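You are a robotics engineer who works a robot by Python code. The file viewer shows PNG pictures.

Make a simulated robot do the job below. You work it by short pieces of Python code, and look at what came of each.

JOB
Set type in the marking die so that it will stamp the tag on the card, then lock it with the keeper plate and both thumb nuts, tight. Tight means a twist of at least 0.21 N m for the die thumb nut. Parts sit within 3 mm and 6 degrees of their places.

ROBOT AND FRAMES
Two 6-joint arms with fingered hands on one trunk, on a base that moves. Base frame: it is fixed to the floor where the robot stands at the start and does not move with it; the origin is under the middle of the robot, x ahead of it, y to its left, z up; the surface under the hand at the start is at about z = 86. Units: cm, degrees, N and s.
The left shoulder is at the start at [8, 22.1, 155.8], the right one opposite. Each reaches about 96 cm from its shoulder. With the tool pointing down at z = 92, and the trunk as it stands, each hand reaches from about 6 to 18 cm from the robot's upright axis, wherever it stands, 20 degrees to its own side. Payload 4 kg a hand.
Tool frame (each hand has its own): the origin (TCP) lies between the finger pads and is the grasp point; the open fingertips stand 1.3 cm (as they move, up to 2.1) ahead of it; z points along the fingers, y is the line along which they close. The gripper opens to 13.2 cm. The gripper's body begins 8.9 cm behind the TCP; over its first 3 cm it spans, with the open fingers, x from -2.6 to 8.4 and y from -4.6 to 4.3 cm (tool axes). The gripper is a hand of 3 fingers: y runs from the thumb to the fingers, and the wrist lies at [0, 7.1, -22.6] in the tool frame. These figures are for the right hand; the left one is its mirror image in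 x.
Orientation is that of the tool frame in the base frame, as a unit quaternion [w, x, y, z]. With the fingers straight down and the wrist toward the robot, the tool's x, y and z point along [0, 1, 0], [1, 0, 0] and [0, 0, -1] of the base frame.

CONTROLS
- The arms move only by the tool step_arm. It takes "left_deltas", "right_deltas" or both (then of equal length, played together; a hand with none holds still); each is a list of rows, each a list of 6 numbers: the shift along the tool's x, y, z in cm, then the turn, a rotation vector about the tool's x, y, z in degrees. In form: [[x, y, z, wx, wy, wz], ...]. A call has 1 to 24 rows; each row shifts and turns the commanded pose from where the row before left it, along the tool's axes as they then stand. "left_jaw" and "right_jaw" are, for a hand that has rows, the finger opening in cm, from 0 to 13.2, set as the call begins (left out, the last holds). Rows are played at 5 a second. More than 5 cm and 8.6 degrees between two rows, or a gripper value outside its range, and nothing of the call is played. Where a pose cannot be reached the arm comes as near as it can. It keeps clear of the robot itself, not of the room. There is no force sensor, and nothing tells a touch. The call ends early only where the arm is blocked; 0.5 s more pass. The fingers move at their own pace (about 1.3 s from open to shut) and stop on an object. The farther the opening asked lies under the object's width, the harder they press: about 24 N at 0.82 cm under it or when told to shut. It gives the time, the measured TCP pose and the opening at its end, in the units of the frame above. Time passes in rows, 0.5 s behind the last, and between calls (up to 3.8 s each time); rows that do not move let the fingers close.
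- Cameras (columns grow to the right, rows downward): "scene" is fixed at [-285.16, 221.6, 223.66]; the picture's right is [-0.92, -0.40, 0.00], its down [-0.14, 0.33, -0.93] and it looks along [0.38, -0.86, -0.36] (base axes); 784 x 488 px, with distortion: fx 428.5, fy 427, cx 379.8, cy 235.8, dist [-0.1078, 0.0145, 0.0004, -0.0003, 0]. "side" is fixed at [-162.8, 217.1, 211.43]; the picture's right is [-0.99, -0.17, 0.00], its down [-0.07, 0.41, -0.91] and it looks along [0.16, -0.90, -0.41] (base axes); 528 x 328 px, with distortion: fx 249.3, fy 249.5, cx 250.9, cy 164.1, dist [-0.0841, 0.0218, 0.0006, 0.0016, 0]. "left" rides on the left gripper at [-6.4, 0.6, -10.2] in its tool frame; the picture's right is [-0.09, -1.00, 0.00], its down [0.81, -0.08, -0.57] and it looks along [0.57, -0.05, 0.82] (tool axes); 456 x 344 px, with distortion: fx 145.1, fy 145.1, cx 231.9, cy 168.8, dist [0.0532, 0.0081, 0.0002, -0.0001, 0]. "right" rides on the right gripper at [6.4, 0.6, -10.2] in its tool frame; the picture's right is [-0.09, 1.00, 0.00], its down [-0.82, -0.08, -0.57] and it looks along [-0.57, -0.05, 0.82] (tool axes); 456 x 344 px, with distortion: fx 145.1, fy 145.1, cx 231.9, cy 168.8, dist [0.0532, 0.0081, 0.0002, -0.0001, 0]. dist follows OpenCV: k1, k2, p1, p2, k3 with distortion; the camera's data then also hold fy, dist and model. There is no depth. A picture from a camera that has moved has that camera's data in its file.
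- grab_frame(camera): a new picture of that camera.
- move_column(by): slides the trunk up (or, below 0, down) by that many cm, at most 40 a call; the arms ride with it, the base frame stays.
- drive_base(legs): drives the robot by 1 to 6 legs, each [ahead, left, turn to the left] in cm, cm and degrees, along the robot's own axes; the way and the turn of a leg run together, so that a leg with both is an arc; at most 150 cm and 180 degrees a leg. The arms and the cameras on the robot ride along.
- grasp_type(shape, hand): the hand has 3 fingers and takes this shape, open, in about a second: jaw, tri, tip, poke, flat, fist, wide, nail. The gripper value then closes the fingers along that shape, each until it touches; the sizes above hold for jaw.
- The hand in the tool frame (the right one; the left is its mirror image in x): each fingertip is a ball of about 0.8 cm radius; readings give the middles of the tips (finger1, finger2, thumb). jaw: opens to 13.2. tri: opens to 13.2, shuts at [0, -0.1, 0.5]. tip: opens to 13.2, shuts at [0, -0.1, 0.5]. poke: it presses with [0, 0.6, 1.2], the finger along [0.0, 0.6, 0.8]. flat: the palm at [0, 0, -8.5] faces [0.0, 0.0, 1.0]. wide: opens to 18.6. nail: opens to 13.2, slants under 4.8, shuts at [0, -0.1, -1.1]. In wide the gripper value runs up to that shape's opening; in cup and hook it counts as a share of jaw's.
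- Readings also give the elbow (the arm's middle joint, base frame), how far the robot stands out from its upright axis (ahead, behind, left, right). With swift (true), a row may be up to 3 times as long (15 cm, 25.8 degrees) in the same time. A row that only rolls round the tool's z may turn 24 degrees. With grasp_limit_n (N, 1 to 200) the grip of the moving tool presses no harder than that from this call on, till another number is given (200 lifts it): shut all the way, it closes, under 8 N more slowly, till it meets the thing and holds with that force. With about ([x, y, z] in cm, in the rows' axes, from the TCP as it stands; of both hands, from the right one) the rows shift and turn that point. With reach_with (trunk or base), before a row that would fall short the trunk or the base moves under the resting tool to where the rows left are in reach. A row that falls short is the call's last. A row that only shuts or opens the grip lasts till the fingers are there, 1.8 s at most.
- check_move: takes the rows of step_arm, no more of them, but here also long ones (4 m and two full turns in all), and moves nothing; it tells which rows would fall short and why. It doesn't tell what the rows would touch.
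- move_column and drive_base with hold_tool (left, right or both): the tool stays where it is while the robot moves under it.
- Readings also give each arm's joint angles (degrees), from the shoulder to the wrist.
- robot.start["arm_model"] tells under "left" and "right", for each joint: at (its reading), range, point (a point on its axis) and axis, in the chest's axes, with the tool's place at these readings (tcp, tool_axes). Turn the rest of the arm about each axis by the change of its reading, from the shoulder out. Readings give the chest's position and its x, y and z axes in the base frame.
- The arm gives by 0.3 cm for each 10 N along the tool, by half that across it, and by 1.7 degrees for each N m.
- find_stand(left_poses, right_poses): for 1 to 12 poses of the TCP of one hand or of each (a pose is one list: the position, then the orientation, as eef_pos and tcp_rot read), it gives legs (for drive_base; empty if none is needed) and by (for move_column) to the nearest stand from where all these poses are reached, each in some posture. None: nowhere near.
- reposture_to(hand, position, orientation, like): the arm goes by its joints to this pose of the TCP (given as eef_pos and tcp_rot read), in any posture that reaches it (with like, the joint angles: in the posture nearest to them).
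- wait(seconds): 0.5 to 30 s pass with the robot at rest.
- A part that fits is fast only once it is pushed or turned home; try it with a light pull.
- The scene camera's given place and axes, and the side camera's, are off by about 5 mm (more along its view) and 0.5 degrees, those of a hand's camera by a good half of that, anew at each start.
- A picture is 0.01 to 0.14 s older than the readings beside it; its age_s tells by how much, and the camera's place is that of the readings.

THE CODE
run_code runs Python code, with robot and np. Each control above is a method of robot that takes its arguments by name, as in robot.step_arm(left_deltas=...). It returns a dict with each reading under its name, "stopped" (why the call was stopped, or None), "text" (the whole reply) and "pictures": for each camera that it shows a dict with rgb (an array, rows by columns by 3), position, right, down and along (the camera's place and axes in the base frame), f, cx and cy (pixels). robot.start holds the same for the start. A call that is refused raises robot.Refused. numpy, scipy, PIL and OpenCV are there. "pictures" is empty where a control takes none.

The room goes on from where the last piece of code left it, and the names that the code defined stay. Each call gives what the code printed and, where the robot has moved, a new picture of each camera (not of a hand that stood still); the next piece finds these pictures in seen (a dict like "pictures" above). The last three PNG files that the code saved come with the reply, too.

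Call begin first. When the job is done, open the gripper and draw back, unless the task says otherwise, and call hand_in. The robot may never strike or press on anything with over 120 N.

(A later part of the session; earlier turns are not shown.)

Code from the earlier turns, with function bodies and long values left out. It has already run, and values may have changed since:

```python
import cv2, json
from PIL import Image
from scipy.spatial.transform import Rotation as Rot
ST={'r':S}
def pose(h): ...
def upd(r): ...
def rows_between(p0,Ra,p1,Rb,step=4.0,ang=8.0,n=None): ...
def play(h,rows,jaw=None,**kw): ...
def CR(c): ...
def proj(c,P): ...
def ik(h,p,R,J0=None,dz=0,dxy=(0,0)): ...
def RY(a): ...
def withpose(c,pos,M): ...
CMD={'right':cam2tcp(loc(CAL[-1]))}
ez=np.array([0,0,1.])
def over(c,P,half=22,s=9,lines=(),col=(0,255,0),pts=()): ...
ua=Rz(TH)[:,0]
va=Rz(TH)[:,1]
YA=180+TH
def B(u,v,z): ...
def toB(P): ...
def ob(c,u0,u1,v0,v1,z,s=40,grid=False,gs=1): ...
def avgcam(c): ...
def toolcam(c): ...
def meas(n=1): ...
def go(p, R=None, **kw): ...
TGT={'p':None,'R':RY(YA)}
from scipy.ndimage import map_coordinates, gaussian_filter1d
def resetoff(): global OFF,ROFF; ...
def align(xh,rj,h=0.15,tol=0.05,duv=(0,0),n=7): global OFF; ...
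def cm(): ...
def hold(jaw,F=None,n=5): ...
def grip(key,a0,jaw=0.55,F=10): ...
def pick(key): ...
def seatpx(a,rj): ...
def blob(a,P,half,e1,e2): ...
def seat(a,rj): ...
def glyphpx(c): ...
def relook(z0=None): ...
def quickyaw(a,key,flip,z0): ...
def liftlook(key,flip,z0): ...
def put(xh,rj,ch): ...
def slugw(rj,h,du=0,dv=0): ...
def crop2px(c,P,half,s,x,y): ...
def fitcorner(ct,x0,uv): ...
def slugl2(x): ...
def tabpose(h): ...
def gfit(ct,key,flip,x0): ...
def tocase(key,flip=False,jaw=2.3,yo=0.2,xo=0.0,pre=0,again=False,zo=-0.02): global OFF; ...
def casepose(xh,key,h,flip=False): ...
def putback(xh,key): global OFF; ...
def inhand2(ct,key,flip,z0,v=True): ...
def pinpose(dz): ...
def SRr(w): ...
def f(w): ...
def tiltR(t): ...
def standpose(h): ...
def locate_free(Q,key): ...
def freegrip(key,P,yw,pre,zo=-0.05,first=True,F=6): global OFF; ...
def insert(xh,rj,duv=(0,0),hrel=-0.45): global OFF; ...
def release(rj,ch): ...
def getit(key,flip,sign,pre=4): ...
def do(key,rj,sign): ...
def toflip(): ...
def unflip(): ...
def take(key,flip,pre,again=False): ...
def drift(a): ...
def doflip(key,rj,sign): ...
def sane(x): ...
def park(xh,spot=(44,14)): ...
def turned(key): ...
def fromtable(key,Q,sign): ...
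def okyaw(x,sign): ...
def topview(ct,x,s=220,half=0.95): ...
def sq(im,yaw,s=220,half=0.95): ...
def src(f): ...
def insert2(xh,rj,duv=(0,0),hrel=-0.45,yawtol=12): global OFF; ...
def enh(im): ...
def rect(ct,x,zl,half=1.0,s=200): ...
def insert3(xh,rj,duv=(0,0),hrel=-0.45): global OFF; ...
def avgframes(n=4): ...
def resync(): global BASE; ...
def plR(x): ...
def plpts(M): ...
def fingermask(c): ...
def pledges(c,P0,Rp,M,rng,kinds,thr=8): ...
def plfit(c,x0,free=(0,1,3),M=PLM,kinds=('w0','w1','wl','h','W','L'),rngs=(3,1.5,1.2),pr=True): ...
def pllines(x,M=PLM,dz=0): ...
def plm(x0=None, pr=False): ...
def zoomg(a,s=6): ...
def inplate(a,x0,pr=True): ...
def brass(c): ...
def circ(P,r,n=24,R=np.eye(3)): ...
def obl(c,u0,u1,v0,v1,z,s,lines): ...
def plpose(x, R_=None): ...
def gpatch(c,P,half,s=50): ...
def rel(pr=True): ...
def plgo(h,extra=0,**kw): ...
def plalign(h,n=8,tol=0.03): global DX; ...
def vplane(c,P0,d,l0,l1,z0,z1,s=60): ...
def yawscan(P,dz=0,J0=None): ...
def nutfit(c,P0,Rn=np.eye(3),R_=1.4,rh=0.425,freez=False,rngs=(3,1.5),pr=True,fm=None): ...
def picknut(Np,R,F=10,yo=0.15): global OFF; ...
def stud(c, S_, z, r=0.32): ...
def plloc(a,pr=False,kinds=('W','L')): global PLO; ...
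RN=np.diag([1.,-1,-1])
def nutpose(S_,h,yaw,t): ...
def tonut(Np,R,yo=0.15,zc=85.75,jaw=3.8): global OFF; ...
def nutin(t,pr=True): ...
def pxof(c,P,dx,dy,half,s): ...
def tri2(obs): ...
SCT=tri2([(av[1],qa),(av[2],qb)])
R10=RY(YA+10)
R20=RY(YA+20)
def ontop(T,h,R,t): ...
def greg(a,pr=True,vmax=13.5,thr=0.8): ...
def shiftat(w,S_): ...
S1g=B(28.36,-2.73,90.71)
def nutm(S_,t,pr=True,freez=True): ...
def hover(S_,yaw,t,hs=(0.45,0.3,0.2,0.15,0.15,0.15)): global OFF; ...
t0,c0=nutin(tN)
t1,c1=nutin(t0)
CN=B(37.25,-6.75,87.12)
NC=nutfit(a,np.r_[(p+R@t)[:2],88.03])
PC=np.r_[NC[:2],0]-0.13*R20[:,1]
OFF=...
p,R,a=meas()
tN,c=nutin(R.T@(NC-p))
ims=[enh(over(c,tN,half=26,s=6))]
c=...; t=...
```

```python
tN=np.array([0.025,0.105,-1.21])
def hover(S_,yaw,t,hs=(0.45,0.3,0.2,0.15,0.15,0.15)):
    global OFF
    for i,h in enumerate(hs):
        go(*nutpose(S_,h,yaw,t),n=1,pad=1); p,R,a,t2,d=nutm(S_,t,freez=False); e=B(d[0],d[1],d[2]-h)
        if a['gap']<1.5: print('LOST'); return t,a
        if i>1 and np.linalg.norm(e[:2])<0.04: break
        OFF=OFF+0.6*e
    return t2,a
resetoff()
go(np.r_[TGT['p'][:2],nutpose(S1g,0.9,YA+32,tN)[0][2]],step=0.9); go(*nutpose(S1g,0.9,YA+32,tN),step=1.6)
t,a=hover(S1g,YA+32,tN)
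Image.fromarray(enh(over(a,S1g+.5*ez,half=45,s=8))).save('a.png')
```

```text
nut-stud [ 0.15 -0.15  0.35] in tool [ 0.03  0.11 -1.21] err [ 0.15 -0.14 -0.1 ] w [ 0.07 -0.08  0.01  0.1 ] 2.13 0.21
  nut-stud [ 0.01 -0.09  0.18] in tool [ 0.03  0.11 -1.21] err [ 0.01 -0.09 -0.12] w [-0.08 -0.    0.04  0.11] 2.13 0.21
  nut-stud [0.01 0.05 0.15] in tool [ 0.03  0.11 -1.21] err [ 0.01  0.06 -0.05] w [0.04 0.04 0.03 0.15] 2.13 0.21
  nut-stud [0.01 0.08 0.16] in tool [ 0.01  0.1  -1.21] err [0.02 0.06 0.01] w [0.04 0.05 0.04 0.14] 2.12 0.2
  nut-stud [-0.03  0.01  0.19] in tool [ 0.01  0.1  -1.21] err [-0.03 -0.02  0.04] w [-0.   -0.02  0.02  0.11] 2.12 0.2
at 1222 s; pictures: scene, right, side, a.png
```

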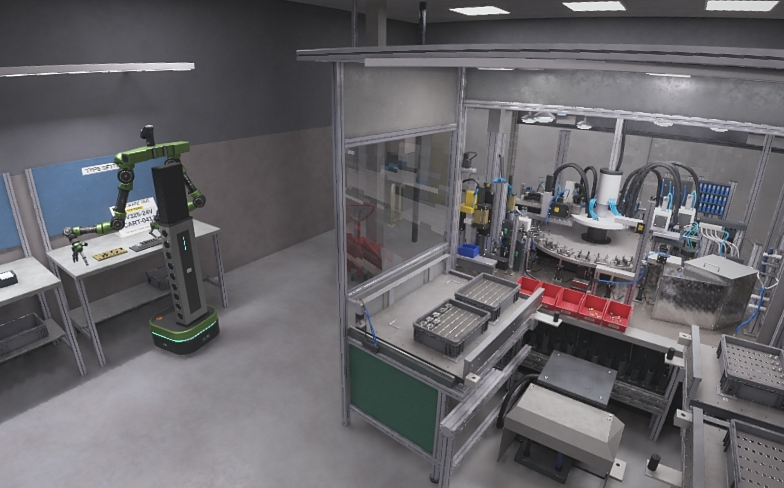

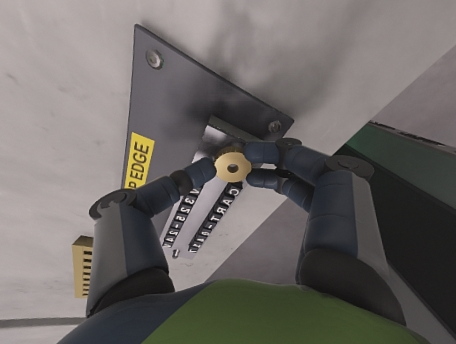

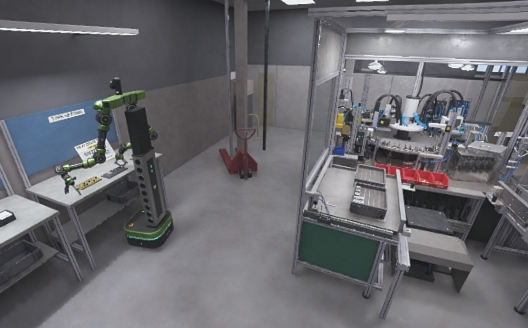

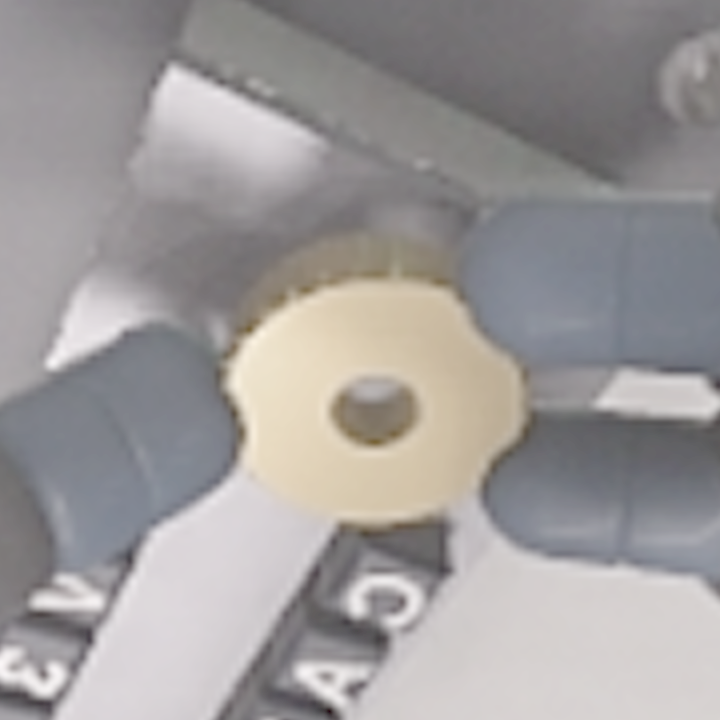

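```python
tN=t.copy(); ims=[]
for h in (0.0,-0.15,-0.3,-0.45):
    go(*nutpose(S1g,h,YA+32,tN),n=1,pad=1); p,R,a,t2,d=nutm(S1g,tN,freez=False); ims.append(enh(over(a,S1g+.5*ez,half=22,s=7)))
    if (p-TGT['p'])[2]>0.17 or np.linalg.norm((t2-tN)[:2])>0.1: break
print(h,a['tips'])
Image.fromarray(np.hstack(ims)).save('a.png')
```

```text
nut-stud [-0.14 -0.08 -0.02] in tool [ 0.01  0.1  -1.21] err [-0.14 -0.08 -0.02] w [-0.01  0.08  0.02  0.16] 2.12 0.21
  nut-stud [-0.14  0.   -0.15] in tool [-0.01  0.09 -1.21] err [-0.14 -0.02 -0.  ] w [ 0.03 -0.16  0.03  0.1 ] 2.12 0.21
  nut-stud [-0.15  0.08 -0.25] in tool [-0.03  0.09 -1.21] err [-0.13  0.04  0.05] w [ 0.1  -0.14  0.04  0.09] 2.18 0.21
  nut-stud [ 0.   -0.01 -0.4 ] in tool [ 0.09  0.08 -1.21] err [-0.06  0.04  0.05] w [0.03 0.03 0.01 0.11] 2.06 0.24
-0.45 [[ 1.15  1.83 -1.06]
 [-1.21  1.83 -1.19]
 [ 0.01 -2.04 -1.13]]
at 1224 s; pictures: scene, right, side, a.png
```

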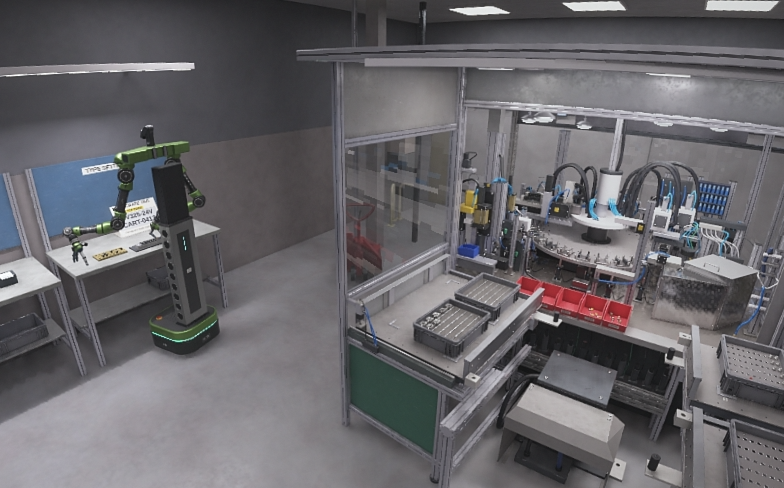

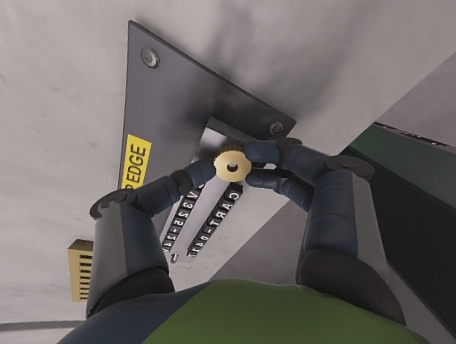

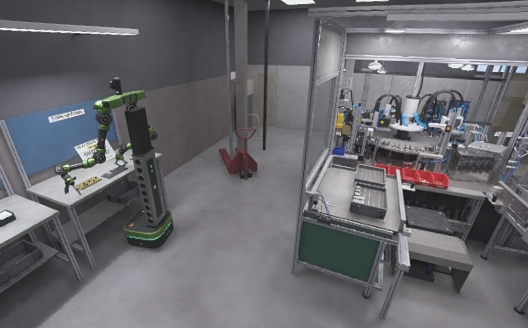

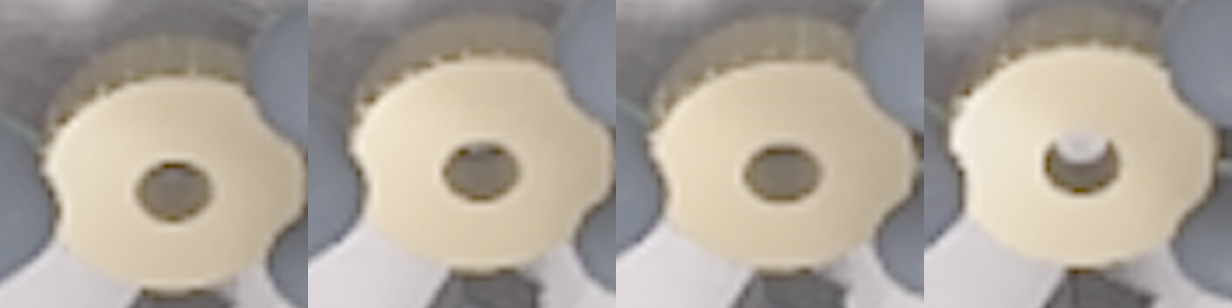

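```python
tN=np.array([0.06,0.09,-1.21]); ims=[]
go(*nutpose(S1g,-0.5,YA+32,tN),n=1,pad=1,jaw=0,grasp_limit_n=7); p,R,a,t2,d=nutm(S1g,tN,freez=False)
go(*nutpose(S1g,-0.52,YA-2,tN),ang=6,pad=1); p,R,a,t2,d=nutm(S1g,tN,freez=False); ims.append(enh(over(a,S1g+.5*ez,half=30,s=7)))
for h in (-0.25,-0.05):
    go(*nutpose(S1g,h,YA-2,tN),n=1,pad=1); p,R,a,t2,d=nutm(S1g,tN,freez=False); ims.append(enh(over(a,S1g+.5*ez,half=30,s=7)))
go(*nutpose(S1g,-0.45,YA-2,tN),n=1,pad=1); p,R,a,t2,d=nutm(S1g,tN,freez=False)
Image.fromarray(np.hstack(ims)).save('a.png')
```

```text
nut-stud [-0.01  0.01 -0.44] in tool [ 0.09  0.11 -1.21] err [-0.01  0.04  0.06] w [0.03 0.02 0.01 0.1 ] 2.04 0.25
  nut-stud [-0.   -0.02 -0.4 ] in tool [ 0.09  0.06 -1.21] err [-0.03  0.01  0.12] w [ 0.07  0.05 -0.03  0.07] 1.98 0.27
  nut-stud [ 0.   -0.09 -0.31] in tool [ 0.15  0.04 -1.21] err [-0.04  0.   -0.06] w [-0.03 -0.04 -0.02  0.07] 1.94 0.29
  nut-stud [-0.   -0.17 -0.2 ] in tool [ 0.19  0.03 -1.21] err [-0.06 -0.03 -0.15] w [-0.04 -0.05 -0.04  0.08] 1.92 0.23
  nut-stud [ 0.02 -0.08 -0.34] in tool [ 0.1   0.02 -1.21] err [-0.05 -0.04  0.11] w [-0.01 -0.02 -0.03  0.08] 1.98 0.2
at 1228 s; pictures: scene, right, side, a.png
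```

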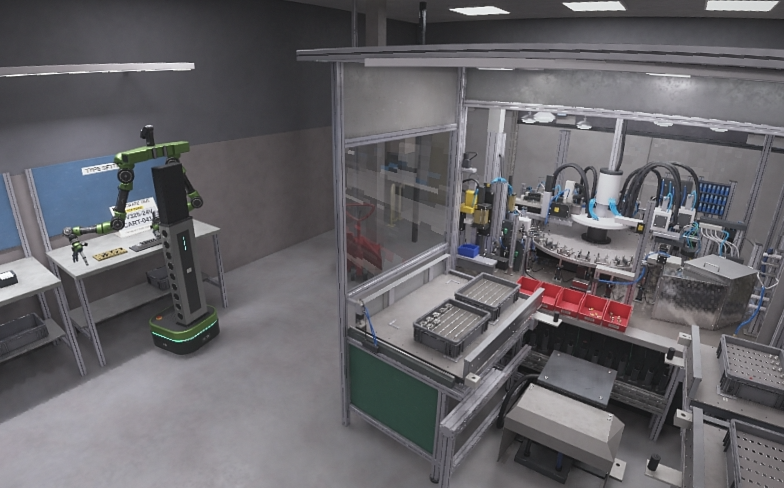

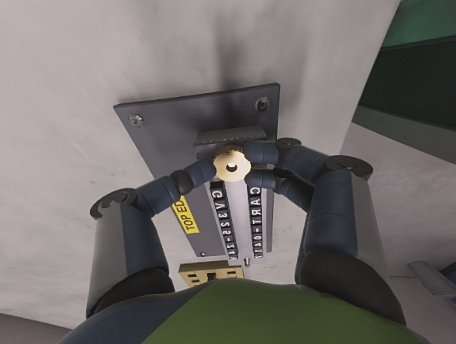

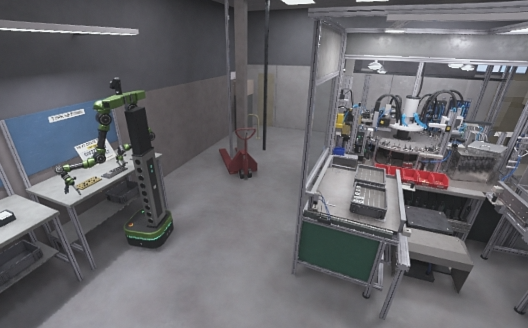

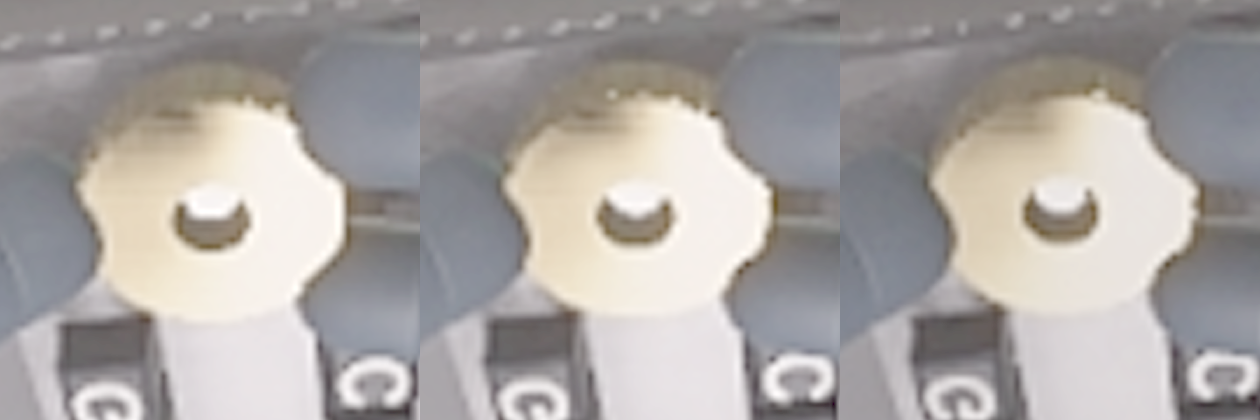

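```python
hold(3.4,n=3); go(TGT['p']+[0,0,4],step=1.3); upd(robot.grasp_type(shape='tip',hand='right')); hold(3.2,n=5)
def nuth(S_,z0,pr=True):
    # height of the nut's top, taking it to sit on the stud's axis
    p,R,a=meas(); w=greg(a,False)
    if w is not None: a=withpose(a,a['position']-shiftat(w,S_),CR(a)); p=p-shiftat(w,S_)
    P=nutfit(a,np.r_[S_[:2],z0],pr=False,rngs=(2.5,1.3)); d=P-a['position']; lat=(P-S_)[:2]; k=-(lat@d[:2])/(d[:2]@d[:2]); Q=P+k*d
    if pr: print('  nut top',round(Q[2],2),'side',round(float(np.linalg.norm((Q-S_)[:2])),2),'err',toB(p-TGT['p']),a['gap'],a['tips'][:,0])
    return Q[2],p,a
def gpose(S_,yaw,zt,y0=0.13): R=RY(yaw); return np.r_[S_[:2],zt]-y0*R[:,1],R
def go2(p,R,jaw,pre=2,pad=0,ang=8.0,**kw):
    TGT['p']=np.array(p,float); TGT['R']=R; p0,Ra=CMD['right']; pc=TGT['p']-OFF
    r=play('right',[[0.]*6]*pre+rows_between(p0,Ra,pc,R,4.0,ang,None)+[[0.]*6]*pad,jaw,**kw); CMD['right']=(pc,R); return r
def stroke(S_,hi,lo,zt,F=8,op=3.2):
    r=go2(*gpose(S_,lo,zt),0,pre=2,grasp_limit_n=F); g=r['right_finger_gap']; tp=np.array(r['right_fingertips']); st=r['stopped']
    r=go2(*gpose(S_,hi,zt),op,pre=2); return g,tp,st or r['stopped']
go(*gpose(S1g,YA+30,93.5),pad=1); zn,p,a=nuth(S1g,91.19)
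for z in (92.4,91.9,91.8):
    go(*gpose(S1g,YA+30,z),n=2,pad=1); zn,p,a=nuth(S1g,91.19); OFF=OFF+0.5*(p-TGT['p'])
ims=[enh(over(a,S1g+.4*ez,half=36,s=6))]
for k in range(3):
    print(stroke(S1g,YA+30,YA-6,91.8)); zn,p,a=nuth(S1g,zn)
ims.append(enh(over(a,S1g+.4*ez,half=36,s=6)))
Image.fromarray(np.hstack(ims)).save('a.png')
```

```text
nut top 91.18 side 0.0 err [-0.21  0.05 -0.07] 3.14 [ 1.22 -1.2  -0.01]
  nut top 91.13 side 0.02 err [-0.12  0.04  0.03] 3.14 [ 1.22 -1.2  -0.01]
  nut top 91.16 side 0.01 err [-0.06 -0.04 -0.07] 3.14 [ 1.22 -1.2  -0.01]
  nut top 91.14 side 0.01 err [ 0.08 -0.07  0.04] 3.14 [ 1.22 -1.2  -0.01]
(2.09, array([[ 1.2 ,  1.81,  0.52],
       [-1.19,  1.87,  0.44],
       [ 0.08, -1.78,  0.39]]), None)
  nut top 91.1 side 0.01 err [-0.05 -0.07  0.06] 3.06 [ 1.24 -1.25  0.07]
(2.17, array([[ 1.28,  1.85,  0.46],
       [-1.22,  1.66,  0.43],
       [ 0.02, -1.92,  0.35]]), None)
  nut top 91.12 side 0.01 err [-0.02  0.06  0.15] 3.18 [ 1.23 -1.21  0.03]
(2.09, array([[ 1.24,  1.91,  0.49],
       [-1.14,  1.63,  0.47],
       [-0.04, -1.83,  0.39]]), None)
  nut top 91.1 side 0.0 err [-0.1   0.13  0.09] 3.21 [ 1.21 -1.24 -0.01]
at 1254 s; pictures: scene, right, side, a.png
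```

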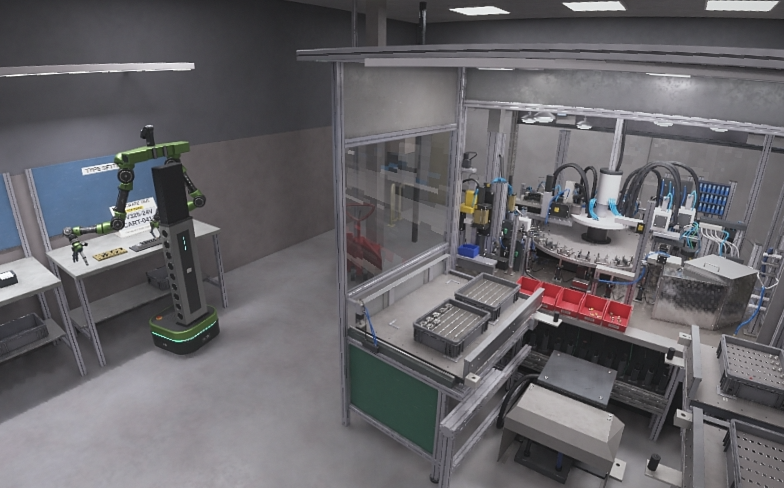

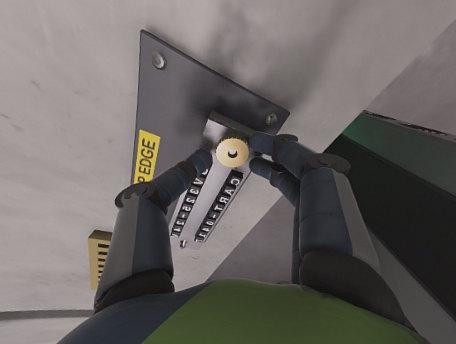

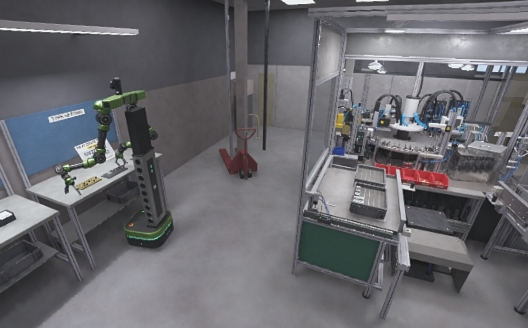

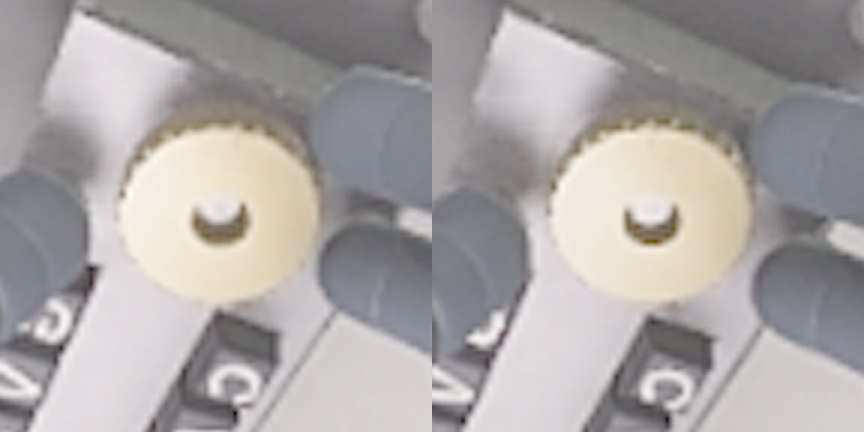

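```python
import time
def run(S_,hi,lo,n,zn,F=8,zmin=91.45):
    global OFF
    zs=[]
    for k in range(n):
        zt=max(zn+0.6,zmin); g,tp,st=stroke(S_,hi,lo,zt,F); z,p,a=nuth(S_,zn,False); e=p-TGT['p']; OFF=OFF+0.3*np.clip(e,-.2,.2)
        zn=0.5*zn+0.5*z; zs.append(z); print(k,round(z,2),'gap',g,'x',tp[:,0],'err',toB(e))
        if st or g<1.6 or np.linalg.norm(e)>0.45: print('stop',st); break
    return zn,a
t0=time.time(); zn,a=run(S1g,YA+30,YA-6,14,91.1); print(time.time()-t0)
Image.fromarray(enh(over(a,S1g,half=36,s=7))).save('a.png')
```

```text
0 91.09 gap 2.21 x [ 1.18 -1.22 -0.01] err [ 0.02 -0.01  0.1 ]
1 91.12 gap 2.16 x [ 1.19 -1.19 -0.01] err [-0.07  0.11  0.01]
2 91.11 gap 2.2 x [ 1.18 -1.31  0.03] err [-0.04  0.08 -0.03]
3 91.1 gap 2.07 x [ 1.2  -1.18 -0.04] err [0.   0.05 0.01]
4 91.04 gap 2.25 x [ 1.15 -1.08 -0.01] err [-0.03  0.14  0.06]
5 91.06 gap 2.03 x [ 1.22 -1.15  0.01] err [ 0.02  0.02 -0.05]
6 91.05 gap 2.0 x [ 1.25 -1.23  0.03] err [ 0.04  0.06 -0.07]
7 91.0 gap 2.02 x [ 1.16 -1.2   0.02] err [-0.01 -0.01 -0.07]
8 91.0 gap 1.99 x [ 1.18 -1.19 -0.01] err [ 0.07  0.02 -0.  ]
9 91.02 gap 2.15 x [ 1.21 -1.19  0.05] err [-0.04  0.12 -0.03]
10 90.97 gap 2.14 x [ 1.15 -1.25  0.09] err [ 0.   -0.03  0.13]
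11 91.0 gap 1.99 x [ 1.22 -1.2   0.  ] err [ 0.01  0.21 -0.06]
12 90.95 gap 2.04 x [ 1.15 -1.19 -0.03] err [-0.01  0.04  0.06]
13 90.95 gap 2.12 x [ 1.19 -1.25  0.03] err [-0.    0.    0.08]
121.96028304100037
at 1327 s; pictures: scene, side, a.png
```

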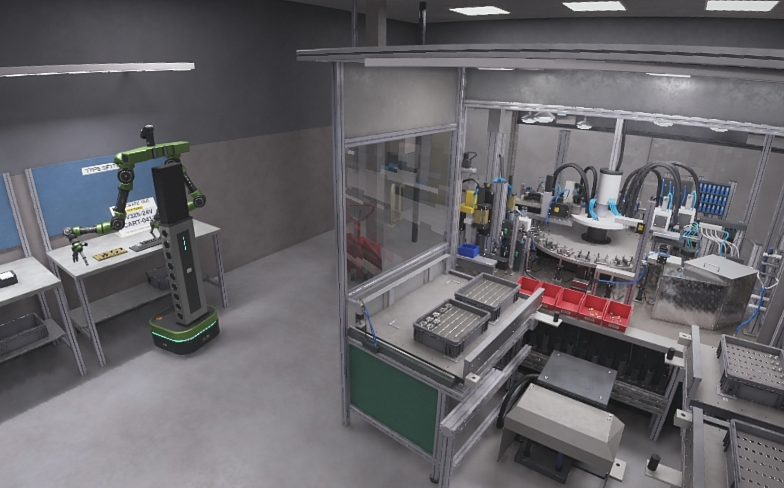

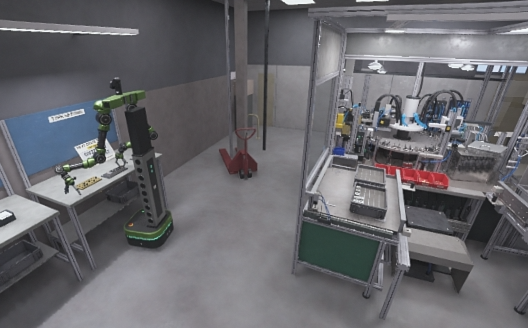

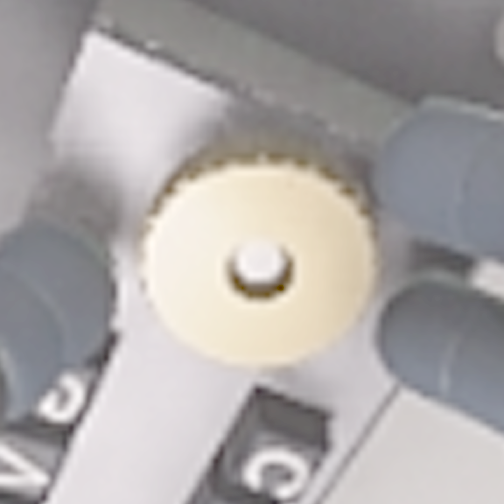

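```python
zn,a=run(S1g,YA+30,YA-6,18,zn)
Image.fromarray(enh(over(a,S1g,half=36,s=7))).save('a.png')
```

```text
0 90.92 gap 1.96 x [ 1.15 -1.26  0.01] err [ 0.06  0.04 -0.08]
1 90.94 gap 2.09 x [ 1.24 -1.22 -0.08] err [-0.01  0.04  0.06]
2 90.9 gap 2.02 x [ 1.11 -1.19 -0.03] err [ 0.13 -0.02 -0.01]
3 90.93 gap 2.02 x [ 1.22 -1.17  0.03] err [0.02 0.01 0.01]
4 90.88 gap 2.03 x [ 1.2  -1.13 -0.01] err [0.05 0.01 0.03]
5 90.88 gap 2.24 x [ 1.19 -1.27  0.01] err [ 0.09 -0.03  0.09]
6 90.88 gap 2.19 x [ 1.15 -1.15  0.06] err [0.04 0.17 0.01]
7 90.85 gap 2.32 x [ 1.17 -1.19  0.  ] err [ 0.06  0.05 -0.05]
8 90.86 gap 2.39 x [ 1.21 -1.19  0.04] err [-0.11  0.12 -0.05]
9 90.85 gap 2.2 x [ 1.21 -1.18 -0.04] err [-0.03  0.13 -0.09]
10 90.81 gap 2.34 x [ 1.24 -1.14  0.01] err [-0.06  0.12 -0.05]
11 90.85 gap 2.26 x [ 1.22 -1.17 -0.02] err [-0.02  0.11  0.02]
12 90.8 gap 2.31 x [ 1.19 -1.26  0.02] err [-0.06  0.01 -0.07]
13 90.78 gap 2.19 x [ 1.24 -1.18 -0.02] err [ 0.07  0.09 -0.02]
14 90.78 gap 2.12 x [ 1.22 -1.21 -0.04] err [ 0.04  0.13 -0.04]
15 90.73 gap 2.28 x [ 1.26 -1.21 -0.07] err [ 0.07  0.11 -0.03]
16 90.76 gap 1.9 x [ 1.25 -1.15 -0.03] err [-0.03  0.07 -0.09]
17 90.76 gap 2.27 x [ 1.22 -1.13 -0.01] err [ 0.1   0.07 -0.05]
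at 1420 s; pictures: scene, side, a.png
```

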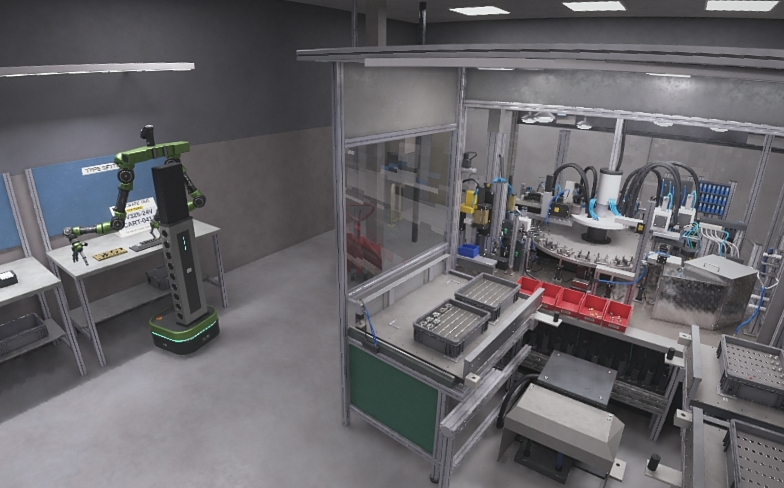

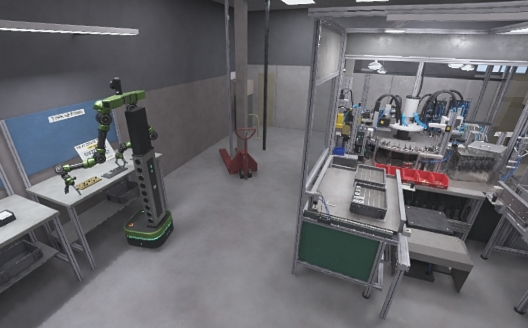

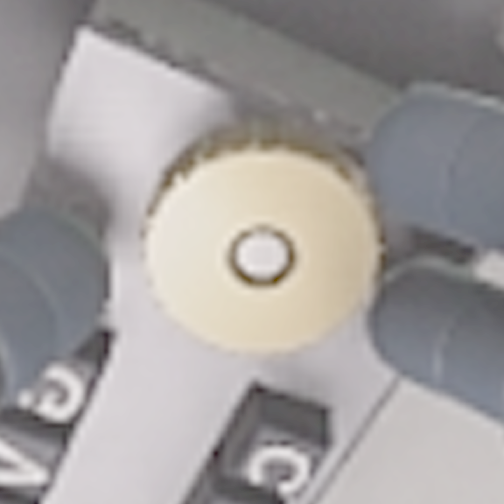

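```python
def unwrap(a,S_,zn,th,dzs,r=1.42):
    P=np.r_[S_[:2],zn]+r*np.stack([np.cos(th),np.sin(th),0*th],-1)[None]-dzs[:,None,None]*ez
    uv=proj(a,P.reshape(-1,3)).reshape(len(dzs),len(th),2).astype(np.float32)
    return cv2.remap(a['rgb'].astype(np.float32).mean(2),uv[...,0],uv[...,1],cv2.INTER_LANCZOS4)
def knurl(S_,zn,nf=3,N=None,span=40):
    c=avgframes(nf); a=avgcam(c); P=nutfit(a,np.r_[S_[:2],zn]+0.08*ez,pr=False,rngs=(3,1.3))
    d=a['position']-P; th0=np.arctan2(d[1],d[0]); th=th0+np.radians(np.arange(-span,span+.1,.5))
    U=unwrap(a,P,P[2],th,np.arange(-0.2,1.1,0.02)); return th,U,a
th,U,a=knurl(S1g,zn,6,span=60)
Image.fromarray(cv2.resize(np.clip((U-40)*2.2,0,255).astype(np.uint8),None,fx=4,fy=4)).save('a.png')
for rows in ((12,25),(25,45),(15,50)):
    s_=U[rows[0]:rows[1]].mean(0); s_=(s_-gaussian_filter1d(s_,12))*np.hanning(len(s_))
    Ns=np.arange(16,70); A=np.array([abs((s_*np.exp(-1j*n*th)).sum()) for n in Ns]); o=np.argsort(-A)[:4]; print(rows,Ns[o],A[o])
```

```text
(12, 25) [27 28 26 25] [840.   786.08 779.24 633.81]
(25, 45) [25 26 24 27] [195.54 193.37 179.63 171.21]
(15, 50) [26 27 25 28] [323.87 319.35 293.58 275.19]
at 1420 s; pictures: a.png
```

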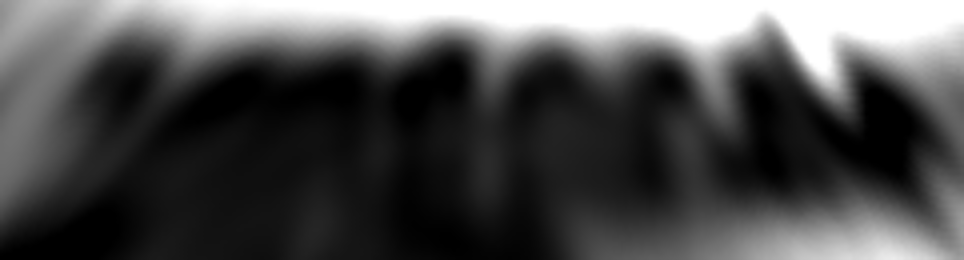

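```python
def phase(S_,zn,ref,N=27,nf=2):
    c=avgframes(nf); a=avgcam(c); P=nutfit(a,np.r_[S_[:2],zn]+0.08*ez,pr=False,rngs=(3,1.3))
    th=np.radians(ref+np.arange(-50,50.1,.5)); U=unwrap(a,P,P[2],th,np.arange(0.0,0.3,0.02))
    s_=U.mean(0); s_=(s_-gaussian_filter1d(s_,12))*np.hanning(len(s_)); z=(s_*np.exp(-1j*N*(th-np.radians(ref)))).sum()
    return -np.degrees(np.angle(z))/N,abs(z)   # angle of a tooth, counted anticlockwise from ref
def yawerr(R=None):
    R=pose('right')[1] if R is None else R
    return Rot.from_matrix(R@TGT['R'].T).as_rotvec(degrees=True)[2]
def camdir(yaw): d=RY(yaw)@np.array([6.4,0.6-0.13,0]); return np.degrees(np.arctan2(d[1],d[0]))
def stroke2(S_,hi,lo,zt,F,op=3.2):
    r=go2(*gpose(S_,lo,zt),0,pre=2,pad=1,grasp_limit_n=F); g=r['right_finger_gap']; tp=np.array(r['right_fingertips']); ye=yawerr(); st=r['stopped']
    r=go2(*gpose(S_,hi,zt),op,pre=2); return g,tp,ye,st or r['stopped']
def run2(S_,hi,lo,n,zn,F=8,zmin=91.45,stall=2):
    global OFF
    ref=camdir(hi); ph,am=phase(S_,zn,ref); ns=0
    for k in range(n):
        zt=max(zn+0.6,zmin); g,tp,ye,st=stroke2(S_,hi,lo,zt,F); z,p,a=nuth(S_,zn,False); e=p-TGT['p']; OFF=OFF+0.3*np.clip(e,-.2,.2)*[1,1,0.5]
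        zn=0.6*zn+0.4*z; ph2,am=phase(S_,zn,ref); dp=(ph-ph2+2)%(360/27)-2; ph=ph2
        print(k,round(z,2),'turn mod tooth',round(dp,1),'amp',int(am),'yaw lag',round(ye,2),'gap',g,'x',tp[:,0],'err',toB(e))
        ns=ns+1 if abs(dp)<1.3 else 0
        if st or g<1.5 or np.linalg.norm(e)>0.45 or ns>=stall: print('stop',st); break
    return zn,a
zn,a=run2(S1g,YA+30,YA-6,14,zn)
Image.fromarray(enh(over(a,S1g,half=36,s=7))).save('a.png')
```

```text
0 90.71 turn mod tooth 9.9 amp 1000 yaw lag -0.15 gap 2.14 x [ 1.16 -1.22  0.04] err [-0.1  -0.02 -0.01]
1 90.71 turn mod tooth 10.5 amp 664 yaw lag -0.31 gap 1.98 x [ 1.25 -1.24  0.  ] err [0.03 0.08 0.03]
2 90.68 turn mod tooth 10.3 amp 1082 yaw lag 0.01 gap 2.24 x [ 1.17 -1.23 -0.03] err [-0.06  0.09  0.01]
3 90.67 turn mod tooth 10.4 amp 1024 yaw lag 0.33 gap 2.2 x [ 1.19 -1.14 -0.01] err [ 0.01 -0.01 -0.01]
4 90.65 turn mod tooth 10.7 amp 992 yaw lag -0.15 gap 2.17 x [ 1.21 -1.24 -0.02] err [ 0.04  0.   -0.02]
5 90.64 turn mod tooth 6.2 amp 701 yaw lag -0.15 gap 2.03 x [ 1.22 -1.25  0.  ] err [0.29 0.04 0.04]
6 90.68 turn mod tooth 3.3 amp 936 yaw lag -0.24 gap 1.94 x [ 1.22 -1.18  0.07] err [-0.07  0.08 -0.03]
7 90.68 turn mod tooth 5.5 amp 961 yaw lag -0.31 gap 2.06 x [ 1.17 -1.18  0.  ] err [ 0.01  0.15 -0.06]
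8 90.67 turn mod tooth 5.3 amp 952 yaw lag 0.1 gap 2.1 x [ 1.18 -1.16  0.13] err [-0.02  0.09 -0.1 ]
9 90.68 turn mod tooth 2.4 amp 816 yaw lag 0.17 gap 2.03 x [ 1.13 -1.19 -0.01] err [-0.04  0.16 -0.05]
10 90.67 turn mod tooth -0.1 amp 723 yaw lag -0.15 gap 2.18 x [ 1.24 -1.23 -0.05] err [-0.01 -0.01 -0.07]
11 90.64 turn mod tooth 0.5 amp 952 yaw lag -0.4 gap 2.13 x [ 1.22 -1.15 -0.02] err [ 0.01  0.03 -0.01]
stop None
at 1481 s; pictures: scene, side, a.png
```

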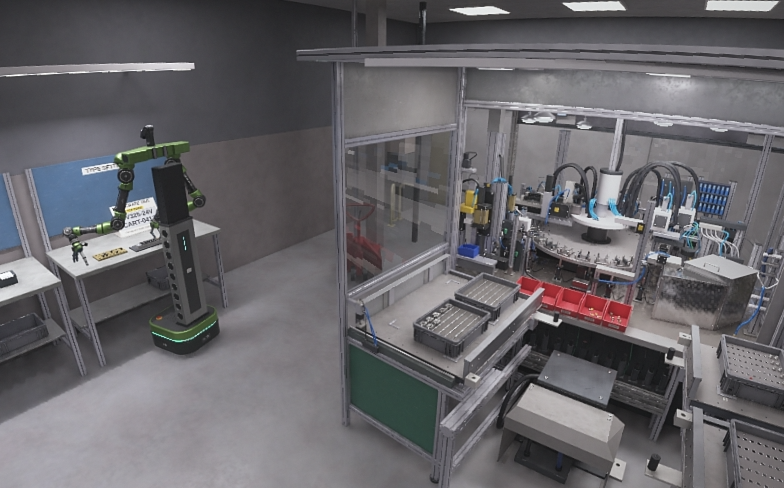

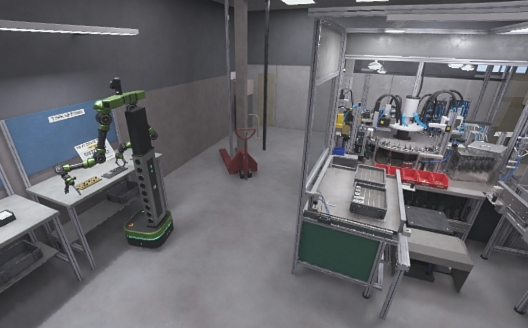

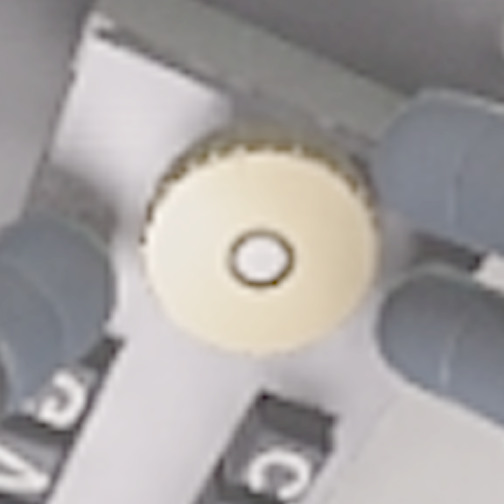

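```python
zn1=zn
resetoff(); go(TGT['p']+[0,0,3.5],step=1.5); go(B(45,-12,95),RY(YA-10))
upd(robot.grasp_type(shape='nail',hand='right')); hold(3.8,n=5)
R40=RY(YA-40)
print([ik('right',P,R40) for P in (B(56,-30,95),B(65.5,-35.7,92),B(65.5,-35.7,85.5),B(55,-30,86.5))],ik('right',B(54,-12,86.5),RY(YA-10)))
go(B(57,-32,95),R40,pad=2); p,R,a=meas()
Image.fromarray(ob(a,28,78,-55,-5,86.3,s=18,grid=True,gs=5)).save('a.png')
```

```text
!! off [ 0.45  0.49 -0.46] 0.1322277086825389 [-6.3, -16.9, 0.0, 110.4, -21.2, -59.0, -146.0]
[(array([  22.,    1.,    0.,   94.,  -22.,  -61., -145.]), 0.0), (array([  27.,   19.,    0.,   66.,  -22.,  -50., -145.]), 0.0), (array([  27.,   23.,    0.,   48.,  -28.,  -37., -137.]), 0.0), (array([  22.,    1.,    0.,   79.,  -26.,  -48., -138.]), 0.0)] (array([  -1.,   -2.,    0.,   83.,  -21.,  -45., -147.]), 0.0)
at 1490 s; pictures: scene, right, side, a.png
```

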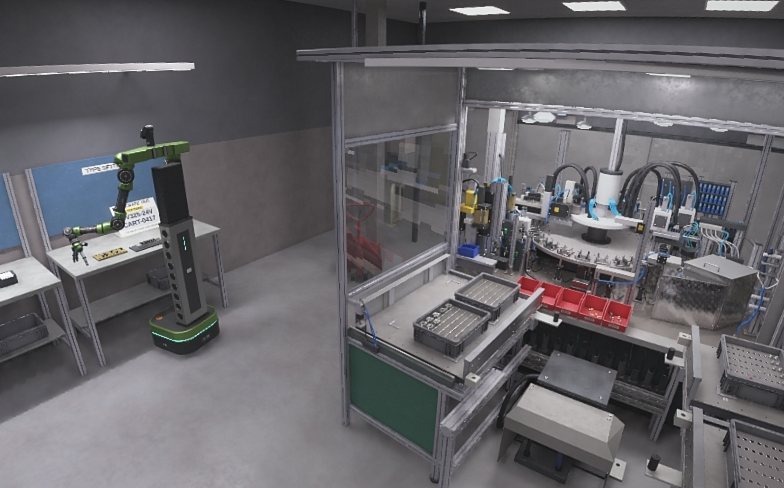

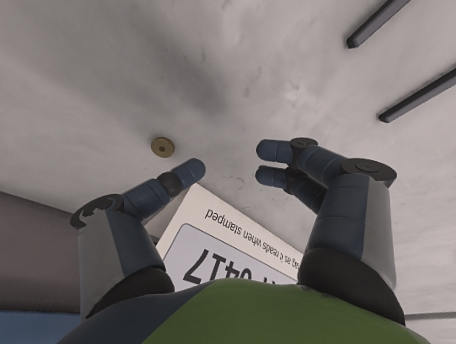

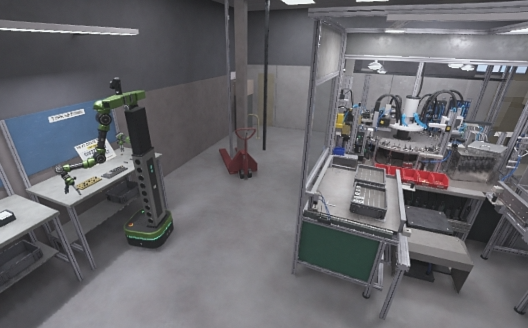

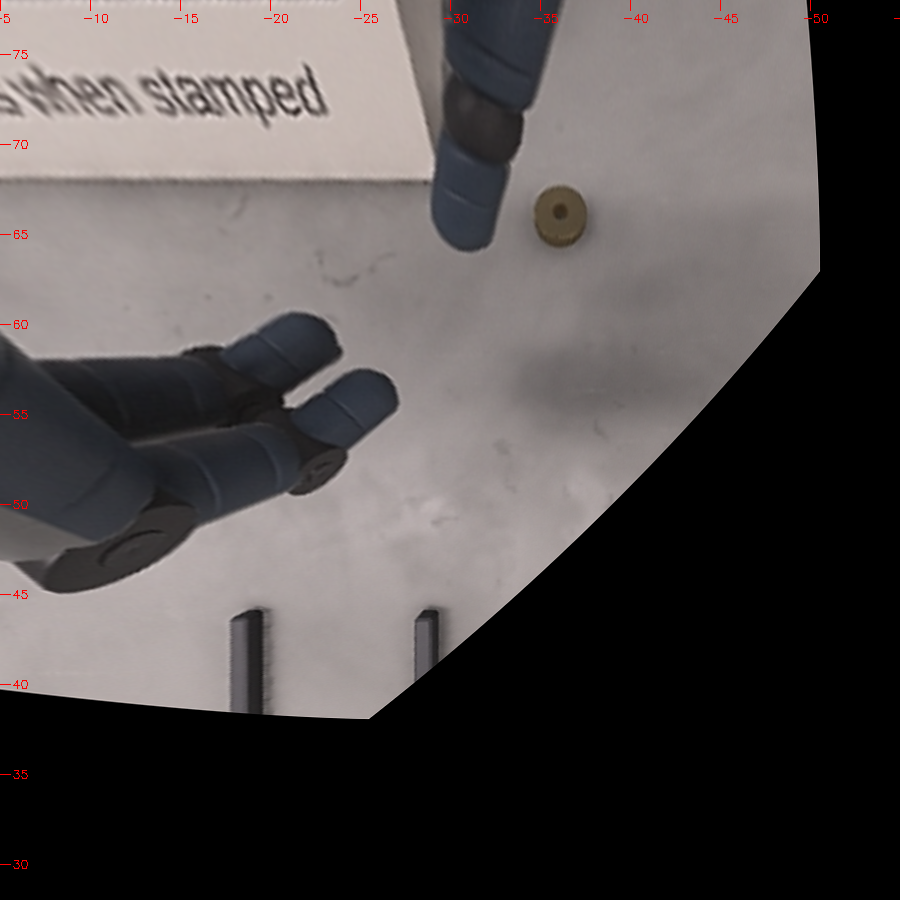

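```python
print(toB(p-TGT['p']),yawerr(R))
go(B(65.9,-36.0,89.5),R40,step=2.5,pad=2); p,R,a=meas(); print(toB(p-TGT['p']))
N2=nutfit(a,B(66.0,-36.0,86.76),rngs=(5,2.5,1.3)); print(toB(N2))
BASE=0.7*(p-CMD['right'][0]); print(BASE)
PC=tonut(N2,R40)
hold(0,4,n=7); p,R,a=meas(); tN,c=nutin(R.T@(N2-p)); ims=[enh(over(c,tN,half=26,s=7))]
go(PC+86.4*ez,R40,n=2); tN,c=nutin(tN); ims.append(enh(over(c,tN,half=26,s=7)))
if c['gap']>2.0:
    go(B(56,-30,86.45),R40,step=2.5); go(B(53,-13,86.45),RY(YA),step=2.5); go(B(43.5,-7,86.45),R10,step=2.5); tN,c=nutin(tN); ims.append(enh(over(c,tN,half=26,s=7)))
    go(B(43.5,-7,85.7),R10,n=2); p,R,a=meas(); tN,c=nutin(tN); print(toB(p-TGT['p']),toB(p+R@tN))
Image.fromarray(np.hstack(ims)).save('a.png')
```

```text
[ 0.03  0.48 -0.31] -0.23772047417369757
[ 0.23  0.69 -0.42]
  nut 63 24 r 1.453 0.426 rms 0.28
[ 65.97 -36.12  86.76]
[ 0.26  0.43 -0.3 ]
1.4 [ 0.12  0.38 -0.45] 3.79
0.8 [ 0.    0.18 -0.04] 3.79
0.5 [-0.01  0.06 -0.01] 3.79
0.35 [-0.03  0.01  0.11] 3.79
0.0 [ 0.04 -0.01  0.14] 3.79 0.46
-0.15 [ 0.03 -0.03  0.25] 3.79 0.45
  nut 50 24 r 1.4 0.423 rms 0.42
   in tool [-0.11  0.1  -0.79] [[1.18, 1.73, -0.94], [-1.24, 2.03, -0.96], [0.05, -1.89, -1.18]] 1.98
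  nut 49 24 r 1.4 0.418 rms 0.43
   in tool [-0.14  0.1  -0.74] [[1.18, 1.73, -0.94], [-1.24, 2.03, -0.96], [0.05, -1.89, -1.18]] 1.96
at 1499 s; pictures: scene, right, side, a.png
```

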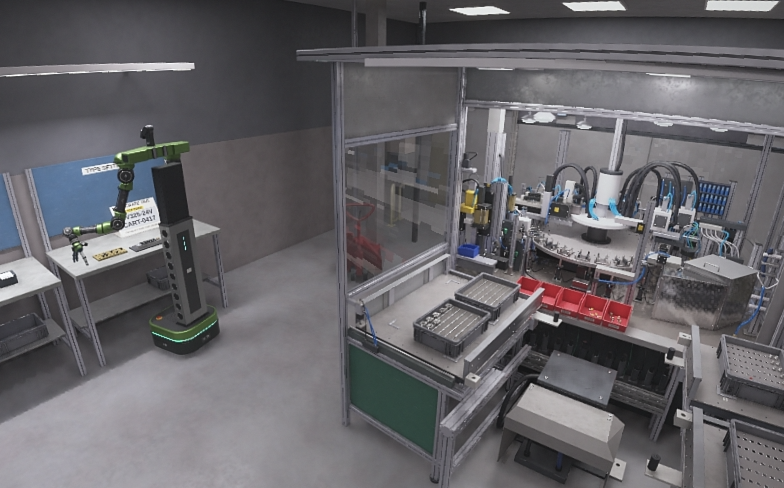

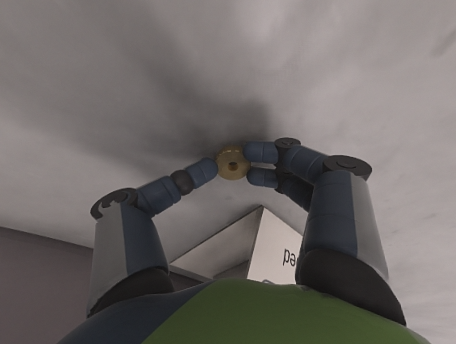

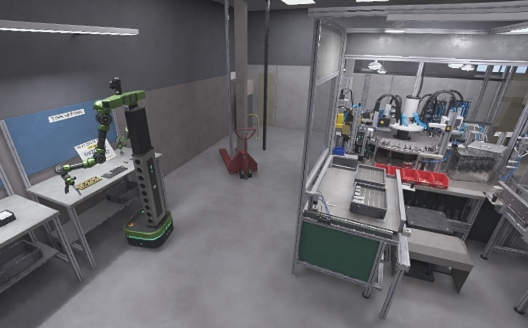

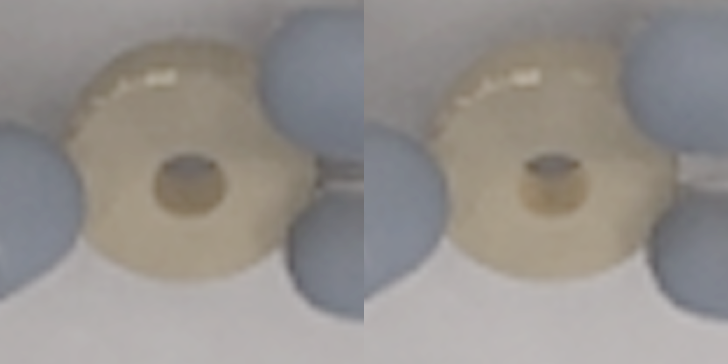

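```python
ims=[]
for P,R_ in ((B(58,-31,86.35),R40),(B(54,-22,86.35),RY(YA-20)),(B(52,-13,86.35),RY(YA)),(B(43.5,-7,86.35),R10)):
    go(P,R_,step=2.5); p,R,a=meas(); t,c=nutin(tN,False); print(toB(p),t,c['gap']); ims.append(enh(over(c,tN,half=26,s=6)))
    if c['gap']<1.7: break
else:
    go(B(43.5,-7,85.9),R10,n=2,pad=1); p,R,a=meas(); t,c=nutin(tN); print(toB(p-TGT['p']),toB(p+R@t))
Image.fromarray(np.hstack(ims)).save('a.png')
```

```text
[ 57.87 -31.03  87.06] [-0.22  0.09 -0.65] 1.96
[ 53.88 -22.21  86.67] [-0.11  0.1  -0.78] 1.96
[ 51.93 -13.08  86.85] [-0.15  0.1  -0.72] 1.96
[43.47 -6.93 86.88] [-0.15  0.1  -0.74] 1.96
  nut 60 24 r 1.4 0.41 rms 0.29
   in tool [-0.15  0.1  -0.73] [[1.18, 1.73, -0.94], [-1.24, 2.03, -0.96], [0.05, -1.89, -1.18]] 1.96
[-0.04  0.06  0.48] [43.34 -6.81 87.11]
at 1506 s; pictures: scene, right, side, a.png
```

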